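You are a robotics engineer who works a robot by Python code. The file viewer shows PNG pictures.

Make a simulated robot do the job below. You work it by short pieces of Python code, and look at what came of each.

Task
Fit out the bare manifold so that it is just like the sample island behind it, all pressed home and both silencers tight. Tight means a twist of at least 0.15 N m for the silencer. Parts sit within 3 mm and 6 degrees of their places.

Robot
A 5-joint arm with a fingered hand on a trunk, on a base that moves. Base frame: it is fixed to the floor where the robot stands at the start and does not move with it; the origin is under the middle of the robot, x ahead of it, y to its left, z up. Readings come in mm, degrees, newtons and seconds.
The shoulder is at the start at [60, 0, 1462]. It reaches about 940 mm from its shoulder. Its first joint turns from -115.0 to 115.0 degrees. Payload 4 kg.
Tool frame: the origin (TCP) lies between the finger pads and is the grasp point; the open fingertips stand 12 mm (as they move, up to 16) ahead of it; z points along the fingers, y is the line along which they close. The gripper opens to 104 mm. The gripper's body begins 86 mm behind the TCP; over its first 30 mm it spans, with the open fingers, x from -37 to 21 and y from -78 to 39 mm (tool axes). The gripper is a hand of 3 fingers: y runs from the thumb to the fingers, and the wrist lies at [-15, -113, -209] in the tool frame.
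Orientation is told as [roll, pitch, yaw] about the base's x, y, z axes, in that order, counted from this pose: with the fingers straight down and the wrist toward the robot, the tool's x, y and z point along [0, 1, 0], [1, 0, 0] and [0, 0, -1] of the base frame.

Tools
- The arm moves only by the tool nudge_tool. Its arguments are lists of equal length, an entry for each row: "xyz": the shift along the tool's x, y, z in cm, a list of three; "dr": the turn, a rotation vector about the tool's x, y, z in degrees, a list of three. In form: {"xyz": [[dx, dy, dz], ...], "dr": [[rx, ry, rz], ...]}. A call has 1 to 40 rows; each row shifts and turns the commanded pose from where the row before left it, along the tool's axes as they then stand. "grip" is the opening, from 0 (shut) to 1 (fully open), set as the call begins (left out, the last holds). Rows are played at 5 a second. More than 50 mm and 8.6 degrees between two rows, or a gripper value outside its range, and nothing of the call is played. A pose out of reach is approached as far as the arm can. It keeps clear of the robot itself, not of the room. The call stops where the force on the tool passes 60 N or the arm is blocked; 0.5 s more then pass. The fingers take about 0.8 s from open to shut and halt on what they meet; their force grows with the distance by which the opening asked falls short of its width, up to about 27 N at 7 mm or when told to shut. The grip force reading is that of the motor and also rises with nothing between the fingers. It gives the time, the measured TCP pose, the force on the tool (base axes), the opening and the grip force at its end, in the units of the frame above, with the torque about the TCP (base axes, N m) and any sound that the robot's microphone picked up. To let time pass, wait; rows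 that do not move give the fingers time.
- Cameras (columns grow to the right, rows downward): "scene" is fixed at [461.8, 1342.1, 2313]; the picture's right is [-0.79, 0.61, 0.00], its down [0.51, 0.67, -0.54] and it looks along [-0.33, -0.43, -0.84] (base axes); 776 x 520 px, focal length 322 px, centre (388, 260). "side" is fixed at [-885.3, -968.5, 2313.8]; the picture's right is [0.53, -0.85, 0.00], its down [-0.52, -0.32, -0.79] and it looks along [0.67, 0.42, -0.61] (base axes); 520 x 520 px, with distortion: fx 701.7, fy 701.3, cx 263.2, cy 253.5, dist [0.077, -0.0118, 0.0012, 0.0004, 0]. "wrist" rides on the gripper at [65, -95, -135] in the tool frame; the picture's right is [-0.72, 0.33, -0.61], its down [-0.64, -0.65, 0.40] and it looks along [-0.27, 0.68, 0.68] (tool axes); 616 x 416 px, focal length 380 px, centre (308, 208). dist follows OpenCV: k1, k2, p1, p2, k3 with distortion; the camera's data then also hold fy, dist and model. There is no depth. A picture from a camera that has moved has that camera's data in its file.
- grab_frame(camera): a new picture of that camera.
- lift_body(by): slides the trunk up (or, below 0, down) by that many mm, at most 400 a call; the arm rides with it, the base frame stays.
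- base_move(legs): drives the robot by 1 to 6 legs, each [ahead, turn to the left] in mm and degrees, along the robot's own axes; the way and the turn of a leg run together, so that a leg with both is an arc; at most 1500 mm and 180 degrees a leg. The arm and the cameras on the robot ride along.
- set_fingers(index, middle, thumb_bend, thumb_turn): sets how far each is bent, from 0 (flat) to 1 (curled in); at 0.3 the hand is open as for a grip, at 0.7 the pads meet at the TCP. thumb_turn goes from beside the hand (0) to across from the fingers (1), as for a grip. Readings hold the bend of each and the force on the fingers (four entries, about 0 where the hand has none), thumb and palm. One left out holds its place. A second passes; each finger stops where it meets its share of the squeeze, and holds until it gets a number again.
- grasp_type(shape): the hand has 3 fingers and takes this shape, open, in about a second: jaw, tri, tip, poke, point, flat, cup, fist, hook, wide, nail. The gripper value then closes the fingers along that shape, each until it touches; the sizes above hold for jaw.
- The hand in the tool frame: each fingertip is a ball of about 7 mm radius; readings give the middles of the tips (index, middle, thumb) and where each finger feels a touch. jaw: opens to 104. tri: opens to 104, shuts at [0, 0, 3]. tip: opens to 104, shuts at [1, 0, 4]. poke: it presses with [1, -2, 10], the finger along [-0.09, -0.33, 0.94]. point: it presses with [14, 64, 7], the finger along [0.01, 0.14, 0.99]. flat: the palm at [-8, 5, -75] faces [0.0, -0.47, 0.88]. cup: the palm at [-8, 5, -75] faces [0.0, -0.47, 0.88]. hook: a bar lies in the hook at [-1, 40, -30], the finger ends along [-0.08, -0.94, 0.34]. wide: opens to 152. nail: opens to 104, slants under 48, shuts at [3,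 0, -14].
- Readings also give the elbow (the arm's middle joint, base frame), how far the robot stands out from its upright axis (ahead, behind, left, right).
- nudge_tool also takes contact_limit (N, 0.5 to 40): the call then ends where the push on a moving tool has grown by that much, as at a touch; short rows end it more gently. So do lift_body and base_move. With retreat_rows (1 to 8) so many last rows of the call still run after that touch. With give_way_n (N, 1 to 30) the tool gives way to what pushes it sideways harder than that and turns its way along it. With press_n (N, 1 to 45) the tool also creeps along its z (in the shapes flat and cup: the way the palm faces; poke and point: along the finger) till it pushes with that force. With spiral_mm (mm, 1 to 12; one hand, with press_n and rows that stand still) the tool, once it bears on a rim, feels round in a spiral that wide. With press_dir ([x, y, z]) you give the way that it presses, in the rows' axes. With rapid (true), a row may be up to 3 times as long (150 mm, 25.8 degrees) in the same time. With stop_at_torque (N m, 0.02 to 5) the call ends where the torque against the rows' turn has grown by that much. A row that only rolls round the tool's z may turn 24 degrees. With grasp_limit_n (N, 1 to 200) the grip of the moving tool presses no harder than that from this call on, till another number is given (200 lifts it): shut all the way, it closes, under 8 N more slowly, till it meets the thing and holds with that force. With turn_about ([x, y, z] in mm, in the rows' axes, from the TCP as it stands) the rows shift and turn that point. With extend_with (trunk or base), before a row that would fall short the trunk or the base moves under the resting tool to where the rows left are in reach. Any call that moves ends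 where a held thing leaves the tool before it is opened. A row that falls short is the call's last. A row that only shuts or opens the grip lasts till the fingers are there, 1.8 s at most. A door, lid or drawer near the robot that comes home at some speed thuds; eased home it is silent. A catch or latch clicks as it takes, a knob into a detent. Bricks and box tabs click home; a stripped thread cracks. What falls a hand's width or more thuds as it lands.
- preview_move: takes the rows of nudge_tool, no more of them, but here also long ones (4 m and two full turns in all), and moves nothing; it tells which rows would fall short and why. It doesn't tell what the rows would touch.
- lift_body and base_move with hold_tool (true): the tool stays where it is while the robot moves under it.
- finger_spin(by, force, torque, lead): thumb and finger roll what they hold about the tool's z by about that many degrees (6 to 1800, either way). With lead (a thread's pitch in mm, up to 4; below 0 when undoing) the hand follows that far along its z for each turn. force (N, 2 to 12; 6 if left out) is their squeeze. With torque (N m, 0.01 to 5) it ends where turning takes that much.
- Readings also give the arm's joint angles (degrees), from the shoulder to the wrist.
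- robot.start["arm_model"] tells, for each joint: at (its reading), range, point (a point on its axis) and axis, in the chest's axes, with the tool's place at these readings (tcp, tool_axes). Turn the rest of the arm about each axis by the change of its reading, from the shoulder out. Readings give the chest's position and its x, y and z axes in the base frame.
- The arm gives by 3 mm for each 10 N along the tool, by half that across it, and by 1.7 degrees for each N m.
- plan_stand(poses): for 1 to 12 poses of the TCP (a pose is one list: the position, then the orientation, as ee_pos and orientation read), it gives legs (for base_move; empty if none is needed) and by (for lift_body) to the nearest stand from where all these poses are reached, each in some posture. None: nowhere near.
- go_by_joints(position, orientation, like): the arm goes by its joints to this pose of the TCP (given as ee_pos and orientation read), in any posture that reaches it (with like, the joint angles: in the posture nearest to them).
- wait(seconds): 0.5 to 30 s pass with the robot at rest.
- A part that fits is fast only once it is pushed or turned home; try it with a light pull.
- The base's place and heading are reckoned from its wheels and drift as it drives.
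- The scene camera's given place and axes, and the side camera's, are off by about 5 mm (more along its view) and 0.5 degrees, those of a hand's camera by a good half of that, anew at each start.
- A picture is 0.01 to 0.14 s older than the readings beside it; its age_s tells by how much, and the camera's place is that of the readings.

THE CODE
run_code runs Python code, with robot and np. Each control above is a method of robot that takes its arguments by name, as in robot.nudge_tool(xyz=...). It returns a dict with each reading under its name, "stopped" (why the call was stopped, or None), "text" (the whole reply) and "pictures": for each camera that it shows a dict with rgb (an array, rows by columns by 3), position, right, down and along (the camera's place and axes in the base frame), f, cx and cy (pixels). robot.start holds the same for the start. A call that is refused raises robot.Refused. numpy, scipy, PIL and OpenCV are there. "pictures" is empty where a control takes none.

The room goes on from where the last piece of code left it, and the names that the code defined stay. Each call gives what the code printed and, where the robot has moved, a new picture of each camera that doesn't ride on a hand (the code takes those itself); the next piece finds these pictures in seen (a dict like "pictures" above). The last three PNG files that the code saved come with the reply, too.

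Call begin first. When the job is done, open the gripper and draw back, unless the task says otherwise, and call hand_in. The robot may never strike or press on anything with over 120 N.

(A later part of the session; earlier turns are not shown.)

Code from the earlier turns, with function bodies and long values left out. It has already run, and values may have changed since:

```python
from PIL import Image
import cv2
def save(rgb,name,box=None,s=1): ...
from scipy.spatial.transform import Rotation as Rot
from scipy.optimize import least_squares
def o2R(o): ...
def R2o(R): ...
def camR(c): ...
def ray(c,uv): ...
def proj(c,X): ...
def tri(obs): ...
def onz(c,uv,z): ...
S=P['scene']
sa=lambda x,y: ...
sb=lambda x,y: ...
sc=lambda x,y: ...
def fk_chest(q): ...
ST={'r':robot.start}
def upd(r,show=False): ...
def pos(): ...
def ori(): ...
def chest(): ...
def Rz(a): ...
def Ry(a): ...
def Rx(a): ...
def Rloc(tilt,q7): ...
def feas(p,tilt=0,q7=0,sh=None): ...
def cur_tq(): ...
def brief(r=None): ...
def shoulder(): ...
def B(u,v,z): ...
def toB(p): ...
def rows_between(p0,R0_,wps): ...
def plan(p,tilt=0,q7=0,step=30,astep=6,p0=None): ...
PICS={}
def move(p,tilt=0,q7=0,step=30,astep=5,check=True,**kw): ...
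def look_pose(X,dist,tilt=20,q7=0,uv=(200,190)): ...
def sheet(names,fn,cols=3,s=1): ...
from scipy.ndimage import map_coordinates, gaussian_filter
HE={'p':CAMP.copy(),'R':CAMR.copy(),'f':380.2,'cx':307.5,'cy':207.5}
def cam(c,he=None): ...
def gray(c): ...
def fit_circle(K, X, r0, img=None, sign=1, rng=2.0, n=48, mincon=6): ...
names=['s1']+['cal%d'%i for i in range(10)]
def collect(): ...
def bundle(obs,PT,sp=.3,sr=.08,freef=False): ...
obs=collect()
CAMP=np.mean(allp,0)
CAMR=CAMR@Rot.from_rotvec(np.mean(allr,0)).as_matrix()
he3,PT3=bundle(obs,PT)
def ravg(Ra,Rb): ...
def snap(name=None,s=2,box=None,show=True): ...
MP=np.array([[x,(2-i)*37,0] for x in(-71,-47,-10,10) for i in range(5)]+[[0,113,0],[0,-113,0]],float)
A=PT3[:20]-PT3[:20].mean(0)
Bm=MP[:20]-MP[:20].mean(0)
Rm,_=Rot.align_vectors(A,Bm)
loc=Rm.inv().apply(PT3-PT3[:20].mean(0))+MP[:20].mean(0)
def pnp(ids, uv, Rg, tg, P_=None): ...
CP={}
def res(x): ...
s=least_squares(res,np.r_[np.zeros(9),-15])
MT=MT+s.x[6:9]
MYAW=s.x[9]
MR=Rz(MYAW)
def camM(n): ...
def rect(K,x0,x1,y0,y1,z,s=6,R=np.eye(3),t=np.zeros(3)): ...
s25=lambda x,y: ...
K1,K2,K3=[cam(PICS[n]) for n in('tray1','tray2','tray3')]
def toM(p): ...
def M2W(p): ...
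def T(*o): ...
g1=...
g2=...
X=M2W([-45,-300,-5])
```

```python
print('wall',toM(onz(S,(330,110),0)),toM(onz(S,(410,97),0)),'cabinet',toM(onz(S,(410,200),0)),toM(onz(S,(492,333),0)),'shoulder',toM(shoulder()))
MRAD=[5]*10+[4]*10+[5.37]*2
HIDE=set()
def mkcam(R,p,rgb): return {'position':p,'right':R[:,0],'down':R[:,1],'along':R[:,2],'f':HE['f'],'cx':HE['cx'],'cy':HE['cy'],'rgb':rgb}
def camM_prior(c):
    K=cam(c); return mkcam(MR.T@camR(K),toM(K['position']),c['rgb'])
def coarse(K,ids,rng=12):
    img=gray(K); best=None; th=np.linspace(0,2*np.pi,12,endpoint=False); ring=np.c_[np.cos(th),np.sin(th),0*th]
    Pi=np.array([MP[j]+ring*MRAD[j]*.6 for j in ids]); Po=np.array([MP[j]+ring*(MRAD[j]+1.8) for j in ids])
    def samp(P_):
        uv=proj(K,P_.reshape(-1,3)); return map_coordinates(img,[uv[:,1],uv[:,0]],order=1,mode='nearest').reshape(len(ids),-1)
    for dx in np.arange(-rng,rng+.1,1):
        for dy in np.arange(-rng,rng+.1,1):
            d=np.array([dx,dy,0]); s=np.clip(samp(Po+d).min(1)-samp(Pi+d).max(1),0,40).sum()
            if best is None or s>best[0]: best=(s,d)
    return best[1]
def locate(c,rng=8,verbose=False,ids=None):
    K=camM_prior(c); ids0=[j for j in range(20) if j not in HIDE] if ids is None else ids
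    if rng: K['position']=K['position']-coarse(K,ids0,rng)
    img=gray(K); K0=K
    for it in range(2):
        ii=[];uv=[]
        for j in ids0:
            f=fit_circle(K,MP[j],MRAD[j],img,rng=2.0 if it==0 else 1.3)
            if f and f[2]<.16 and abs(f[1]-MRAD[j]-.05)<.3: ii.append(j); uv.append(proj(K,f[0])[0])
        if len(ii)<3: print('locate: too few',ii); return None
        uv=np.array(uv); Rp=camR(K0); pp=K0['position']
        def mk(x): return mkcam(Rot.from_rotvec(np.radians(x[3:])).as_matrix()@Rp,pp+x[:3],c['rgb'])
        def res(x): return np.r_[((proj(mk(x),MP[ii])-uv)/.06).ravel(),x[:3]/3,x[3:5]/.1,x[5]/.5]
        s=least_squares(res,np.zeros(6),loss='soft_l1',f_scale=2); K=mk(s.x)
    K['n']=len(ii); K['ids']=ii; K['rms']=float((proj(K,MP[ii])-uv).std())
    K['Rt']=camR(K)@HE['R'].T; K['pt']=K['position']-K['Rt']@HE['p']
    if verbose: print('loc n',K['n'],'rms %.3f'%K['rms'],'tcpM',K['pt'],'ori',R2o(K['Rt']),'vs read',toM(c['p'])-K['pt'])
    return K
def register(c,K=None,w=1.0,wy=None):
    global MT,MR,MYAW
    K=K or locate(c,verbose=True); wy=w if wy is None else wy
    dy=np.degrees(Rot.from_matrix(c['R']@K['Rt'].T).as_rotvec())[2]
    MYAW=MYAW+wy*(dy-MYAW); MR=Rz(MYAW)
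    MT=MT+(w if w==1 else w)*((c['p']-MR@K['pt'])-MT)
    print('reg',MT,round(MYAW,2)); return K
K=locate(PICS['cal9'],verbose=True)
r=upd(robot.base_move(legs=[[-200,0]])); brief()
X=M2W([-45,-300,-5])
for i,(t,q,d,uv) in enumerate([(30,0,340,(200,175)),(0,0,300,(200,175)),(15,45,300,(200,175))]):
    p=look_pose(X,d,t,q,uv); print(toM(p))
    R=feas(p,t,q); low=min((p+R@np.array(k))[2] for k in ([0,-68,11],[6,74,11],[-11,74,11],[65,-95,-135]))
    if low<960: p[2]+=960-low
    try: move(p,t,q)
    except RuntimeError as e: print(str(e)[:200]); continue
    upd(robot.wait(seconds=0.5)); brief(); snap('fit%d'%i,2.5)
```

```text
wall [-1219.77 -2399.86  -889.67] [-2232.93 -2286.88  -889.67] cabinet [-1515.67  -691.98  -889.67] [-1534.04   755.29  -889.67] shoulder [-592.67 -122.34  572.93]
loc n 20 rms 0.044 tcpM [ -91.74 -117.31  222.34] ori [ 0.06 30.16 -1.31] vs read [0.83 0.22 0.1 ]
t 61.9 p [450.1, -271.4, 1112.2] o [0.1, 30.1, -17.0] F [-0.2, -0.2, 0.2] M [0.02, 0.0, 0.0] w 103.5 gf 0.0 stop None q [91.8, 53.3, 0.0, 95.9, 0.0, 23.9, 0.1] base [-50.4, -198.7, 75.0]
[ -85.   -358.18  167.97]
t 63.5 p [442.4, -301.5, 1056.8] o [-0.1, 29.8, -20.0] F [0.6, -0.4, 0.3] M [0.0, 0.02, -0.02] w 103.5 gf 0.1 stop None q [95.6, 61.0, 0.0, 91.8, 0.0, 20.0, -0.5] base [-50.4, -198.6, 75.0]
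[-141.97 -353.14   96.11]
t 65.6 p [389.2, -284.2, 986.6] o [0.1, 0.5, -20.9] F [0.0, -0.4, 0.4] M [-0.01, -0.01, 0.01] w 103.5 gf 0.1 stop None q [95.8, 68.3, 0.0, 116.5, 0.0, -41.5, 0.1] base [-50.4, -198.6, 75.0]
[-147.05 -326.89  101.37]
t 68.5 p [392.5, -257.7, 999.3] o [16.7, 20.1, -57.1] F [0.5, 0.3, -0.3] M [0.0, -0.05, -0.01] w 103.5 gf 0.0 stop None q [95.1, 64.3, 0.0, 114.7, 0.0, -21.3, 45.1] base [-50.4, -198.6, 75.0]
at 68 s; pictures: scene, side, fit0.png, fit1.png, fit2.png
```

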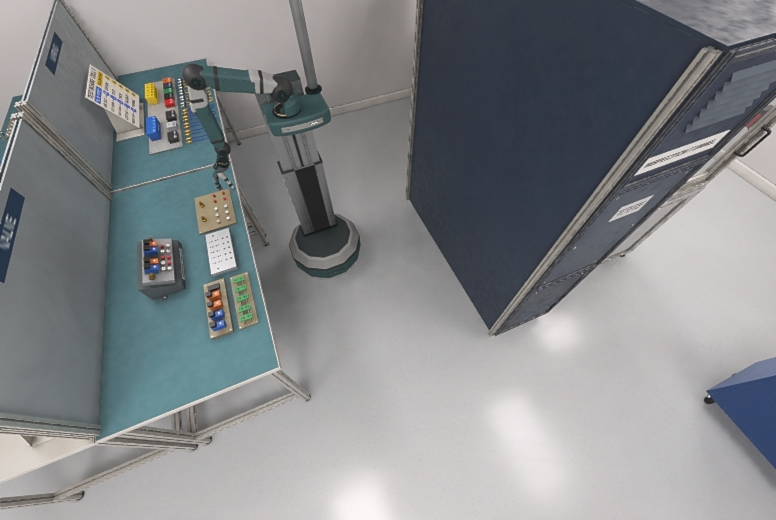

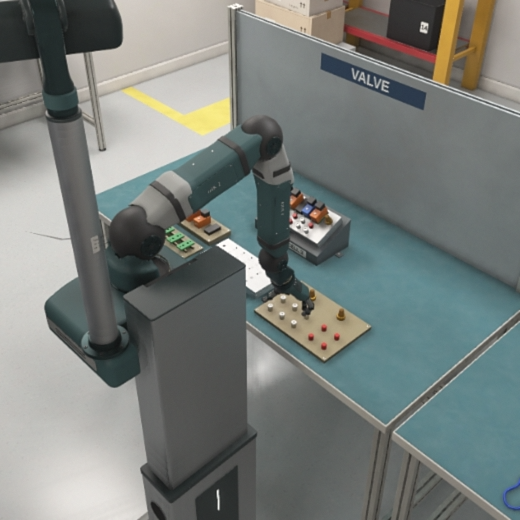

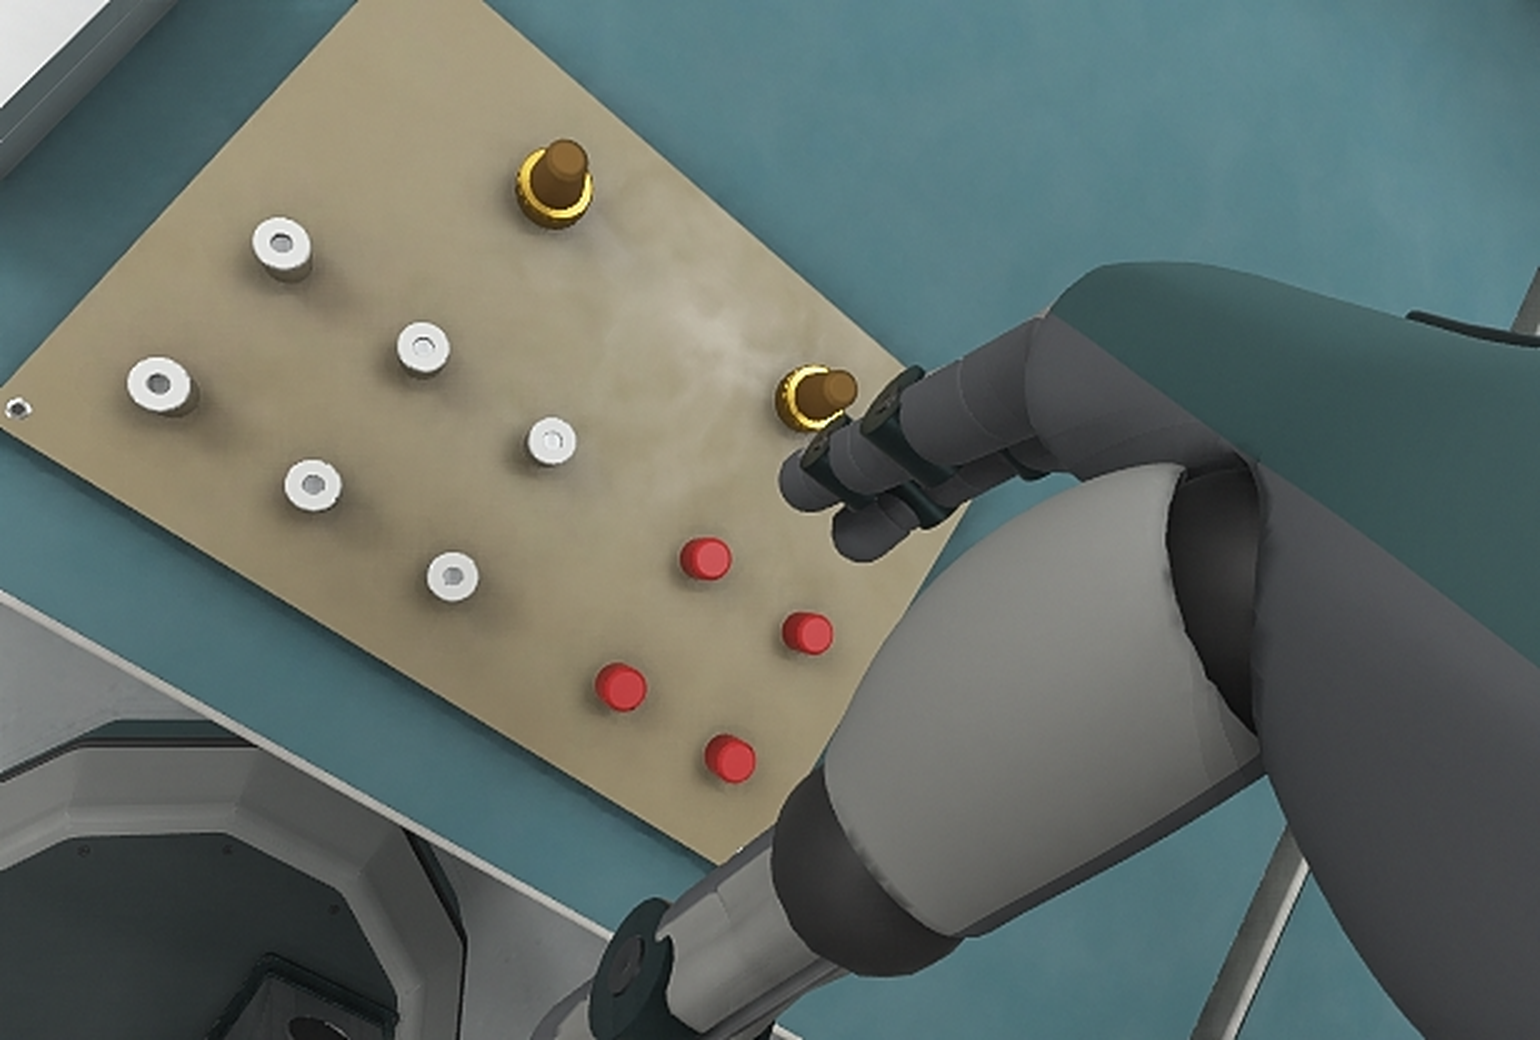

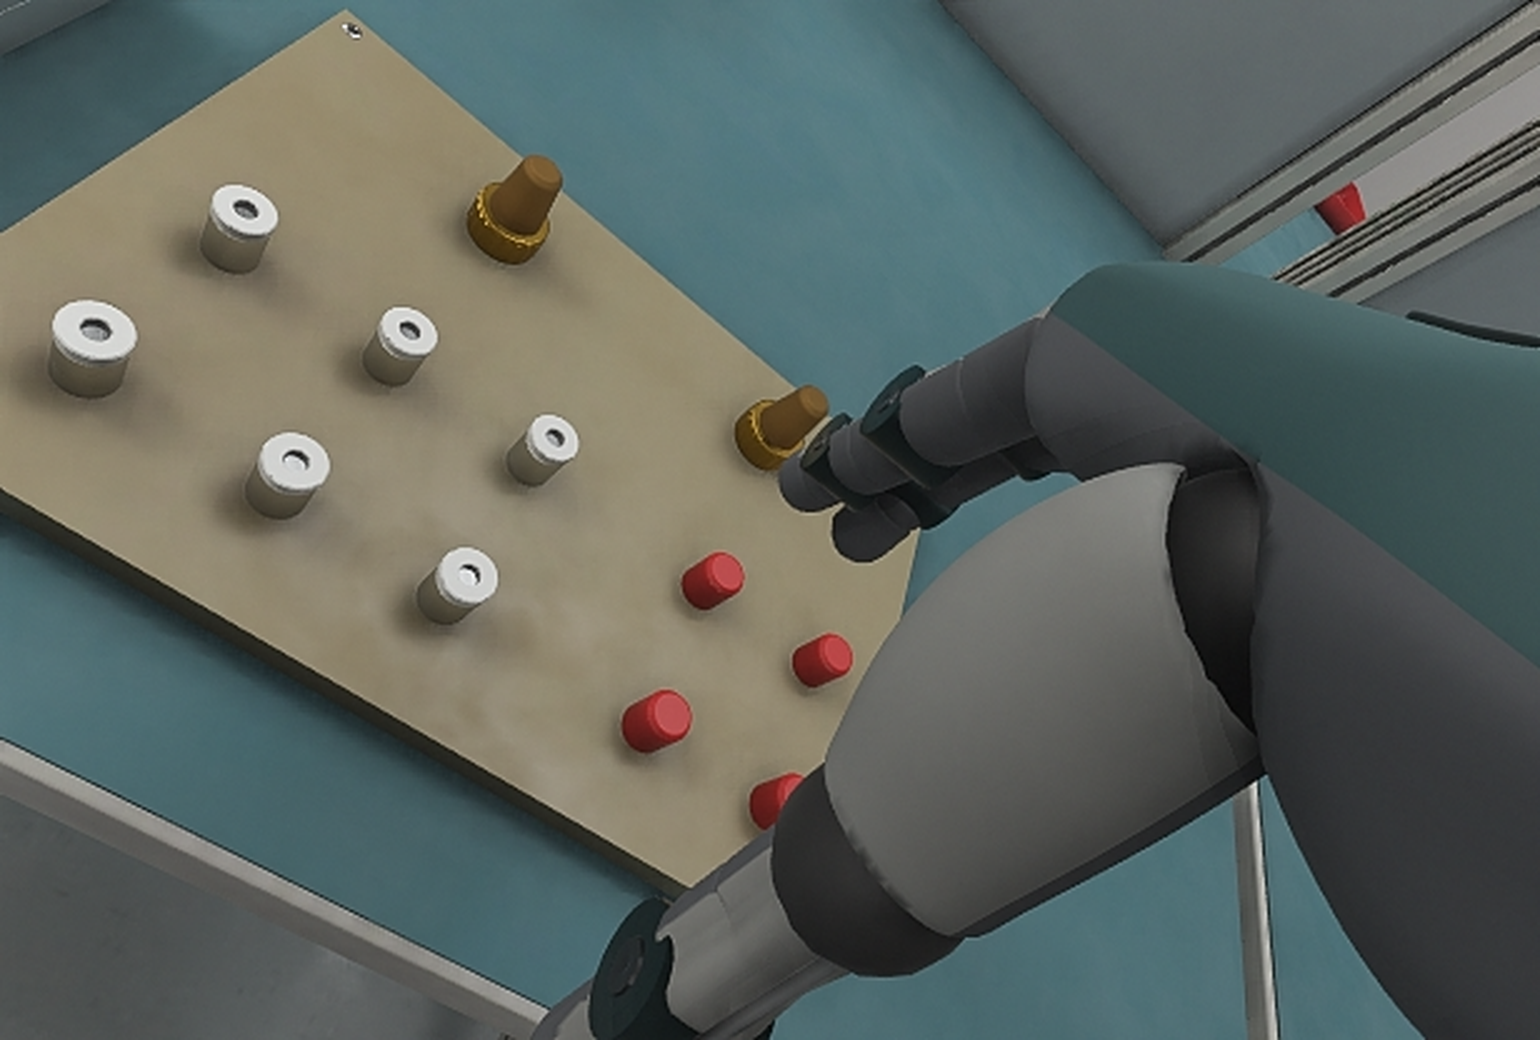

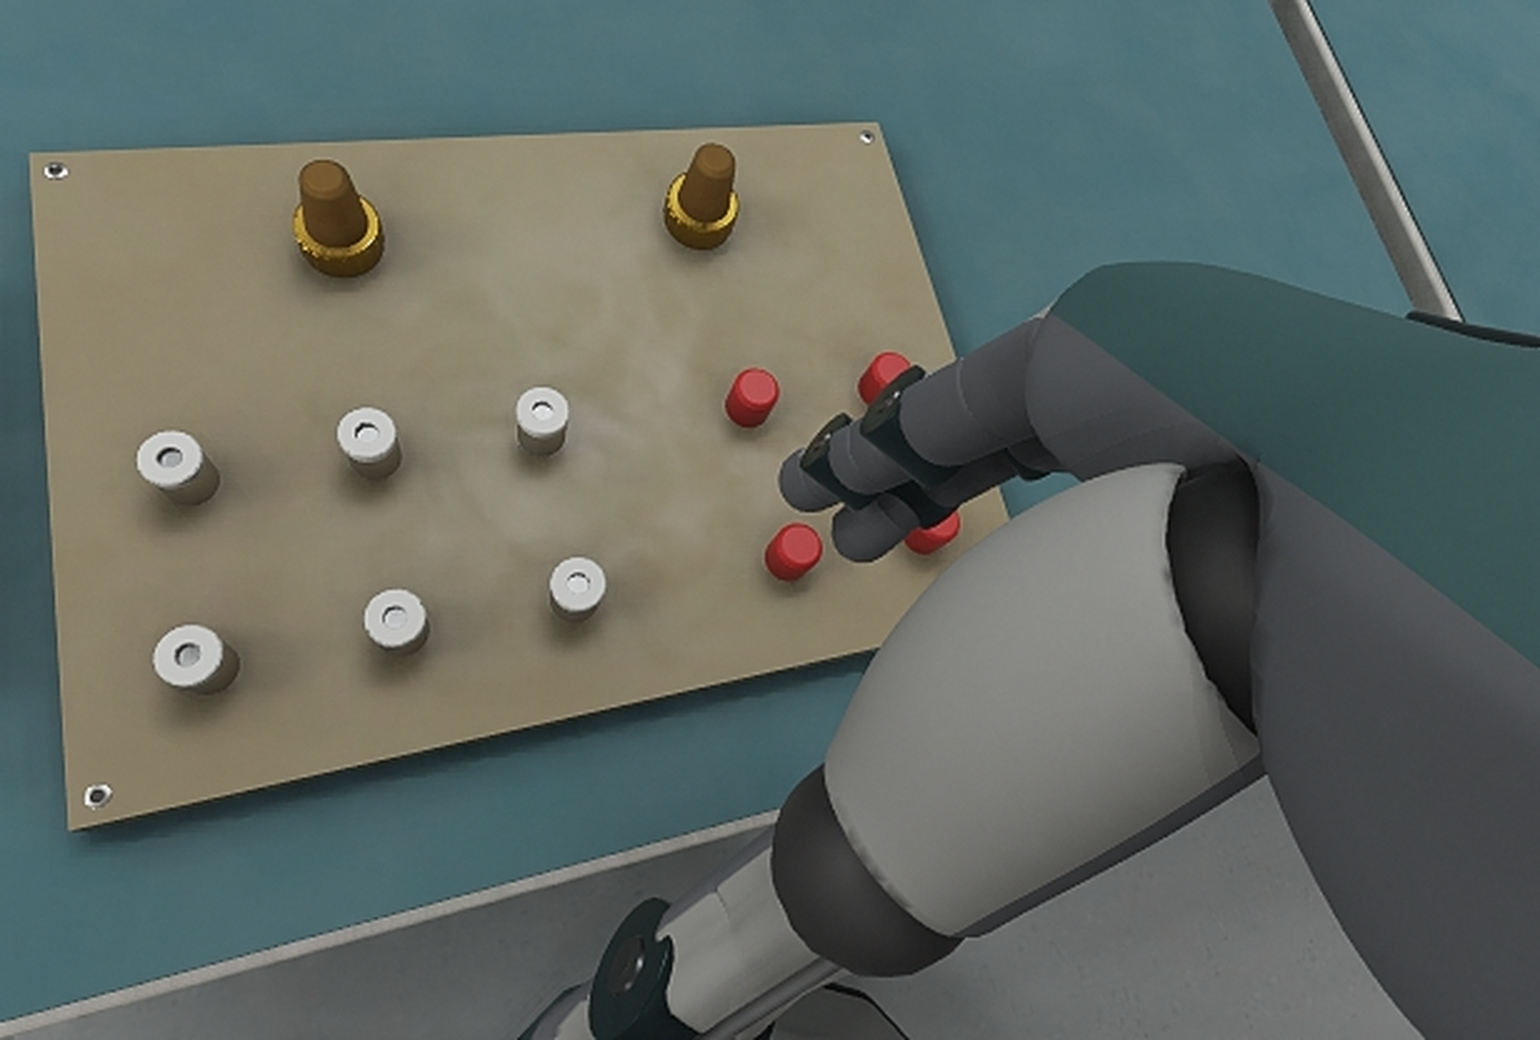

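```python
F0,F1,F2=[cam(PICS['fit%d'%i]) for i in range(3)]
fl=[((159,384),(94,330),(188,655)),((313,485),(294,461),(394,617)),((453,576),(467,575),(578,584)),((281,243),(245,210),(169,459)),((423,347),(407,331),(366,433)),((552,441),(553,438),(542,411))]
FIT=[]
for a,b,c_ in fl:
    X,e=T((F0,a),(F1,b),(F2,c_)); FIT.append(X)
    print(X,e,[ (lambda f:None if f is None else round(f[1],2))(fit_circle(k,M2W(X),7.5,sign=-1,rng=2.5)) for k in (F0,F1,F2)])
PLUG=[]
for o in [((F0,(623,688)),(F1,(666,715)),(F2,(799,546))),((F0,(709,559)),(F1,(722,574)),(F2,(757,388))),((F0,(813,634)),(F1,(832,655)),(F2,(889,370))),((F0,(735,761)),(F2,(938,523)))]:
    X,e=T(*o); PLUG.append(X); print('plug',X,e)
SIL=[]
for o in [((F0,(568,158)),(F1,(542,171)),(F2,(323,176))),((F0,(840,386)),(F1,(811,400)),(F2,(715,159)))]:
    X,e=T(*o); SIL.append(X); print('sil',X,e)
print('screw',T((F0,(18,408)),(F2,(97,796))),T((F1,(351,30)),(F2,(55,170))))
print('corner',T((F0,(720,864)),(F1,(689,888))),T((F1,(347,10)),(F2,(30,153))))
def camMw(c): return camM_prior(c)
def drawcyl(K,im,s,off,X,prof,col=(0,255,0)):
    th=np.linspace(0,2*np.pi,60)
    for r,z in prof:
        uv=proj(K,np.c_[X[0]+r*np.cos(th),X[1]+r*np.sin(th),np.full(60,z)])
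        cv2.polylines(im,[np.round(((uv+.5-off)*s-.5)*16).astype(np.int32)],True,col,1,cv2.LINE_AA,4)
def crop(K,X,h=30,s=8):
    uv=proj(K,X)[0]; x0=int(np.clip(uv[0]-h,0,616-2*h)); y0=int(np.clip(uv[1]-h,0,416-2*h))
    im=np.ascontiguousarray(np.array(Image.fromarray(K['rgb'][y0:y0+2*h,x0:x0+2*h]).resize((2*h*s,2*h*s),Image.BICUBIC)))
    return im,np.array([x0,y0])
rows=[]
for X,prof in [(SIL[0],[(4.5,SIL[0][2]),(11,SIL[0][2]-22),(11,SIL[0][2]-32)]),(FIT[3],[(7.5,FIT[3][2]),(7,FIT[3][2]-18)]),(PLUG[1],[(5.5,PLUG[1][2]),(6.5,PLUG[1][2]-14)])]:
    row=[]
    for i in range(3):
        K=camMw(PICS['fit%d'%i]); im,off=crop(K,X-[0,0,10]); drawcyl(K,im,8,off,X,prof); row.append(im)
    rows.append(np.hstack(row))
save(np.vstack(rows),'a.png')
```

```text
[ -92.59 -214.38   -1.58] [0.6, 0.3, 0.9] [np.float64(7.84), np.float64(7.86), np.float64(7.84)]
[ -92.7  -264.62   -1.57] [0.7, 0.3, 0.9] [np.float64(7.8), np.float64(7.82), np.float64(7.85)]
[ -92.73 -314.99   -2.16] [0.7, 0.3, 0.9] [np.float64(7.82), np.float64(7.84), np.float64(7.91)]
[ -37.54 -214.56   -1.03] [0.7, 0.2, 0.8] [np.float64(7.86), np.float64(7.84), np.float64(7.83)]
[ -37.48 -264.65   -1.6 ] [0.7, 0.4, 1.1] [np.float64(7.88), np.float64(7.86), np.float64(7.84)]
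[ -37.67 -314.97   -1.39] [0.8, 0.4, 1.0] [np.float64(7.8), np.float64(7.79), np.float64(7.76)]
plug [ -93.   -385.16   -6.21] [1.3, 0.4, 1.4]
plug [ -37.95 -385.28   -5.62] [1.3, 0.7, 1.7]
plug [ -37.52 -435.5    -6.51] [1.0, 0.8, 1.4]
plug [ -93.44 -434.87   -5.02] [1.0, 1.0]
sil [  38.74 -264.82   13.52] [0.9, 0.6, 1.4]
sil [  38.71 -385.49   12.6 ] [1.2, 0.6, 1.7]
screw (array([-120.45, -187.04,  -17.1 ]), [0.6, 0.6]) (array([  75.67, -185.27,  -23.49]), [0.6, 0.6])
corner (array([-125.18, -441.26,  -26.88]), [17.4, 17.4]) (array([  81.7 , -179.47,  -22.62]), [0.3, 0.3])
at 68 s; pictures: a.png
```

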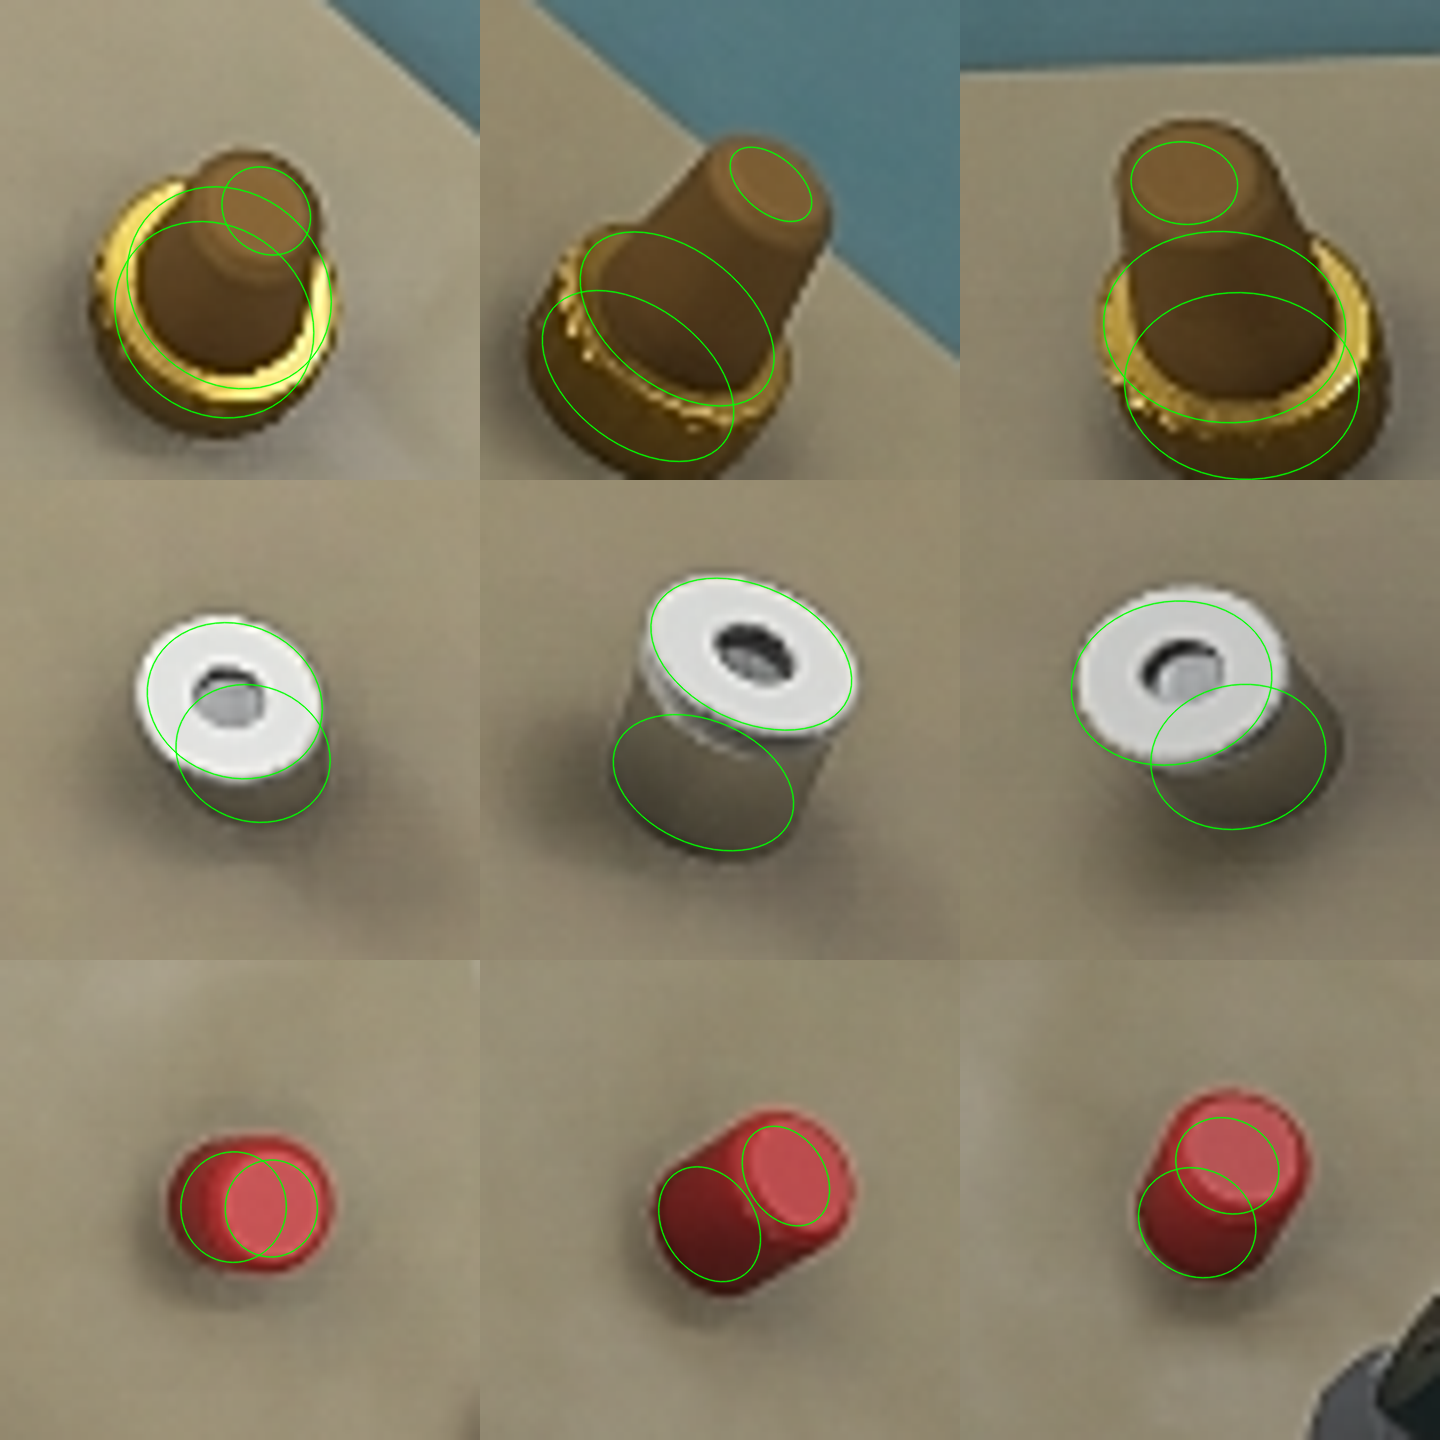

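```python
move(M2W([-60,-200,120]),0)
KT=lambda c:mkcam(HE['R'],HE['p'],c['rgb'])
def grip(w,n=1,**kw):
    return upd(robot.nudge_tool(xyz=[[0,0,0]]*n,dr=[[0,0,0]]*n,grip=float(np.clip(w/104,0,1)),**kw))
def tips_overlay(c,s=2):
    K=KT(c); im=np.ascontiguousarray(np.array(Image.fromarray(c['rgb']).resize((616*s,416*s),Image.BICUBIC)))
    for t in c['r']['fingertips']:
        uv=proj(K,t)[0]; d=(np.array(t)-K['position'])@K['along']
        cv2.circle(im,tuple(np.round(((uv+.5)*s-.5)*16).astype(int)),int(7*380/d*s*16),(0,255,0),1,cv2.LINE_AA,4)
    return im
ims=[]
for sh,ws in (('tip',(56,26,16)),('jaw',(56,26,16)),('nail',(56,26,16))):
    r=upd(robot.grasp_type(shape=sh)); print(sh,r['fingertips'],r['bend'],r['gripper_width'])
    row=[]
    for w in ws:
        r=grip(w,3); print('  ',w,r['gripper_width'],r['fingertips'],r['bend'],r['grip_force'])
        c=snap('h_%s_%d'%(sh,w),show=False); row.append(tips_overlay(c)[200:,400:1000])
    ims.append(np.hstack(row))
save(np.vstack(ims),'a.png')
```

```text
tip [[0.5, 58.7, 3.3], [-9.8, -2.5, -45.1], [-0.2, -58.7, 2.5]] [0.31, 0.92, 0.3, 0.97] 103.5
   56 55.6 [[-0.6, 35.5, 4.2], [-9.6, -4.7, -47.1], [0.2, -35.9, 2.8]] [0.48, 0.93, 0.49, 1.0] 0.1
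   26 24.3 [[0.2, 19.9, 4.3], [-9.6, -4.7, -47.1], [0.3, -21.2, 2.9]] [0.59, 0.93, 0.61, 1.0] 0.0
   16 13.7 [[-0.2, 15.7, 3.2], [-9.6, -4.7, -47.1], [-0.5, -16.1, 3.2]] [0.63, 0.93, 0.65, 1.0] 0.1
jaw [[5.6, 55.0, 4.4], [-11.2, 51.7, 5.5], [0.5, -58.4, 2.0]] [0.32, 0.36, 0.34, 0.97] 93.9
   56 55.0 [[5.7, 34.6, 3.4], [-10.8, 35.0, 3.8], [-0.2, -34.8, 2.7]] [0.49, 0.49, 0.49, 1.0] 0.0
   26 27.1 [[5.6, 19.9, 4.9], [-11.1, 19.7, 4.5], [0.5, -21.0, 3.1]] [0.61, 0.6, 0.59, 1.0] 0.1
   16 15.1 [[5.9, 15.4, 3.7], [-10.4, 14.7, 4.0], [-0.1, -15.8, 3.0]] [0.64, 0.64, 0.64, 1.0] 0.1
nail [[-0.9, 58.6, 2.2], [-9.6, -4.4, -44.8], [0.5, -58.3, 1.4]] [0.31, 0.92, 0.34, 0.98] 91.4
   56 55.5 [[0.6, 34.6, -8.1], [-9.7, -3.8, -46.3], [-0.9, -35.0, -8.6]] [0.54, 0.93, 0.38, 1.0] 0.1
   26 27.0 [[1.7, 20.0, -13.9], [-9.7, -3.8, -46.3], [1.6, -21.4, -15.5]] [0.71, 0.93, 0.5, 1.0] 0.1
   16 15.3 [[3.1, 15.1, -12.9], [-9.7, -3.8, -46.3], [3.4, -15.5, -14.4]] [0.73, 0.93, 0.5, 1.0] 0.1
at 87 s; pictures: scene, side, a.png
```

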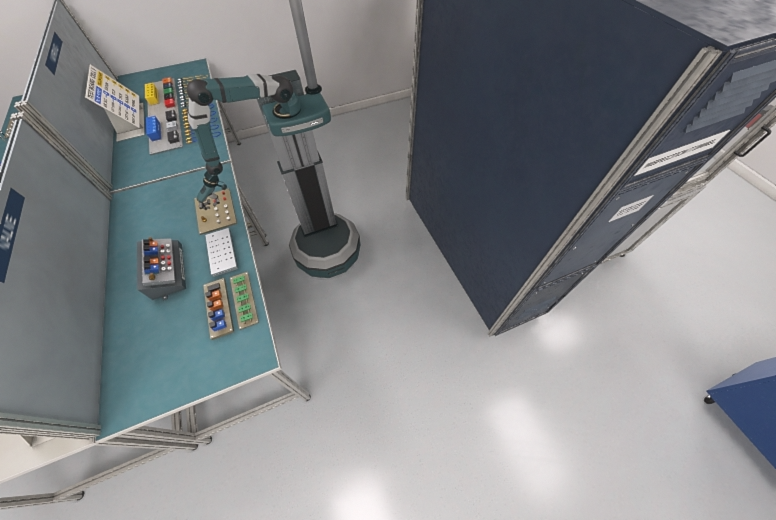

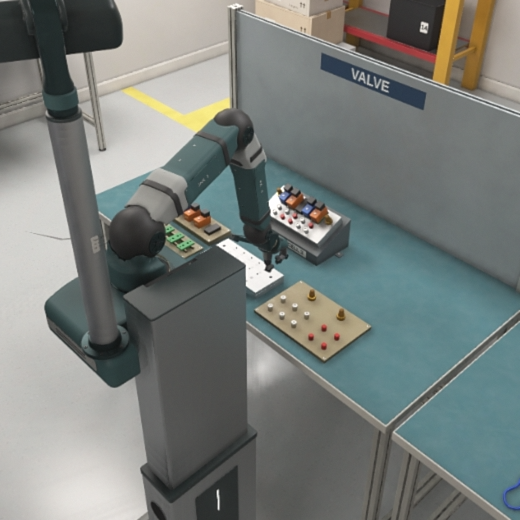

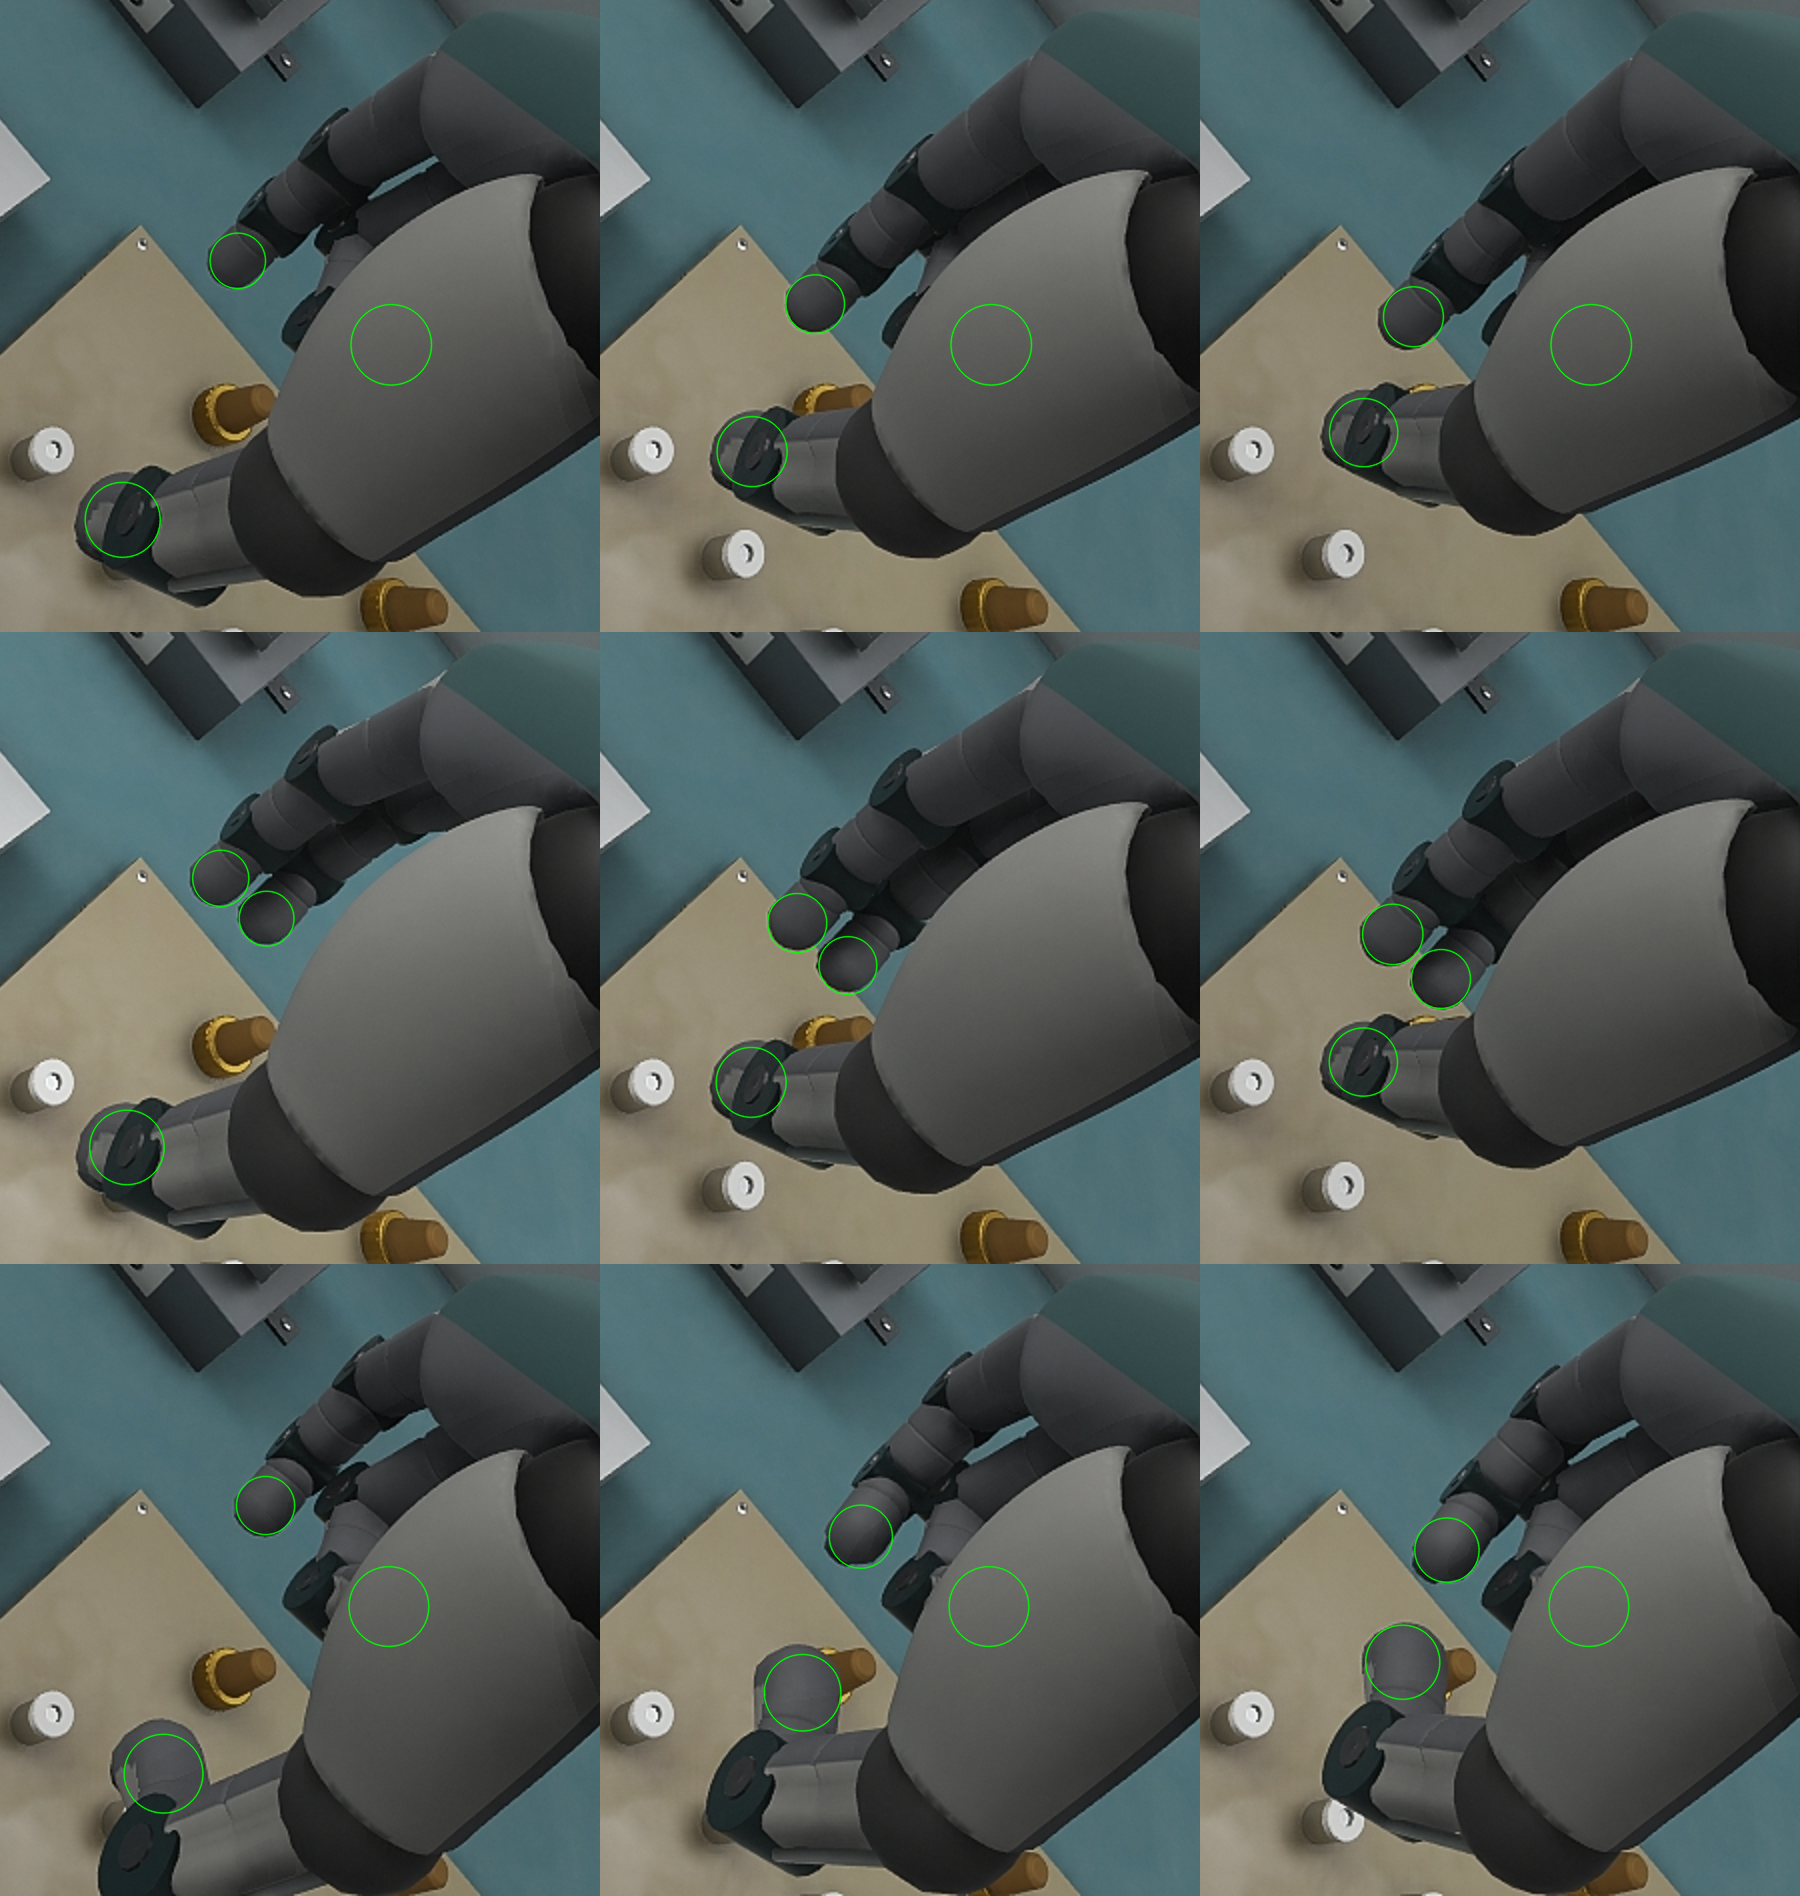

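```python
upd(robot.grasp_type(shape='tip')); grip(36)
move(M2W([-60,-150,250]),0)
r=upd(robot.lift_body(by=-120)); brief()
move(M2W([-30,-40,70]),0); upd(robot.wait(seconds=.5)); brief()
c=snap('a'); K=register(c)
def rel(d,dt=0,dq=0,n=1,hold=0,**kw):
    p0=pos(); t,q=cur_tq(); d=MR@np.array(d,float)
    n=max(n,int(np.ceil(np.linalg.norm(d)/30)))
    wps=[(p0+d*i/n,feas(p0+d*i/n,t+dt*i/n,q+dq*i/n)) for i in range(1,n+1)]
    xyz,dr=rows_between(p0,feas(p0,t,q),wps)
    xyz+=[[0,0,0]]*hold; dr+=[[0,0,0]]*hold
    r=upd(robot.nudge_tool(xyz=xyz,dr=dr,**kw))
    if r['stopped']: print('STOPPED',r['stopped'])
    if 'out of reach' in r['text']: print(r['text'])
    return r
last=K['pt']
for d in ([0,0,0],[0,0,0],[1,0,0],[1,0,0],[-1,0,0],[-.3,0,0],[0,.3,0],[0,.3,0],[0,-.5,0],[0,0,-1],[0,0,-5],[0,0,-20],[0,0,26]):
    rel(d,hold=1); c=snap(); K=locate(c,rng=0); print(d,'moved',K['pt']-last,'ori',R2o(K['Rt']),'read-pnp',toM(c['p'])-K['pt'],K['n'],ST['r']['clock']); last=K['pt']
```

```text
t 93.5 p [523.0, -109.4, 1020.9] o [0.2, -0.3, 1.2] F [0.1, -0.1, -0.2] M [0.01, 0.03, 0.01] w 33.6 gf 0.1 stop None q [73.6, 47.7, 0.0, 110.2, 0.0, -15.2, 0.3] base [-50.4, -198.6, 75.0]
t 95.5 p [580.8, -12.1, 958.3] o [-0.2, 0.1, 10.5] F [-0.1, -0.1, 0.5] M [0.0, 0.0, 0.02] w 33.6 gf 0.1 stop None q [64.7, 62.7, 0.0, 89.7, 0.0, -9.2, -0.1] base [-50.4, -198.6, 75.0]
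loc n 17 rms 0.033 tcpM [-32.34 -35.04  68.65] ori [-0.08  0.23 25.95] vs read [ 2.28 -5.39  0.42]
reg [621.03  13.08 890.09] -15.5
[0, 0, 0] moved [-0.07 -0.07  0.1 ] ori [-0.1   0.21 25.93] read-pnp [ 0.06  0.06 -0.16] 17 95.9
[0, 0, 0] moved [-0.02 -0.05 -0.01] ori [-0.09  0.21 25.93] read-pnp [ 0.18  0.13 -0.19] 17 96.4
[1, 0, 0] moved [ 0.62 -0.15 -0.05] ori [-0.11  0.22 25.93] read-pnp [-0.65  0.11 -0.55] 17 97.0
[1, 0, 0] moved [ 0.46 -0.27 -0.35] ori [-0.13  0.26 25.9 ] read-pnp [-0.96  0.31 -0.47] 17 97.5
[-1, 0, 0] moved [-0.47  0.2  -0.13] ori [-0.12  0.26 25.9 ] read-pnp [-1.14  0.45 -0.94] 17 98.1
[-0.3, 0, 0] moved [-0.33  0.23 -0.  ] ori [-0.1   0.24 25.92] read-pnp [-0.82  0.27 -0.84] 17 98.6
[0, 0.3, 0] moved [-0.02 -0.01 -0.01] ori [-0.1   0.25 25.92] read-pnp [-0.8   0.23 -0.88] 17 99.1
[0, 0.3, 0] moved [ 0.03 -0.02  0.01] ori [-0.1   0.25 25.91] read-pnp [-0.82  0.25 -0.83] 17 99.6
[0, -0.5, 0] moved [-0.46  0.22  0.55] ori [-0.07  0.26 25.93] read-pnp [-1.65  0.63 -0.52] 17 100.2
[0, 0, -1] moved [-0.28  0.26 -1.13] ori [-0.07  0.28 25.94] read-pnp [ 0.06  0.59 -1.2 ] 17 100.8
[0, 0, -5] moved [ 0.36  0.   -4.47] ori [-0.08  0.28 25.95] read-pnp [-1.3   0.78 -0.21] 17 101.4
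[0, 0, -20] moved [ -0.41  -0.75 -20.03] ori [-0.1   0.29 25.92] read-pnp [ 0.15  0.42 -0.25] 17 102.2
[0, 0, 26] moved [-0.65 -0.76 25.52] ori [-0.1   0.12 25.91] read-pnp [0.35 0.53 0.31] 17 102.8
at 103 s; pictures: scene, side, a.png
```

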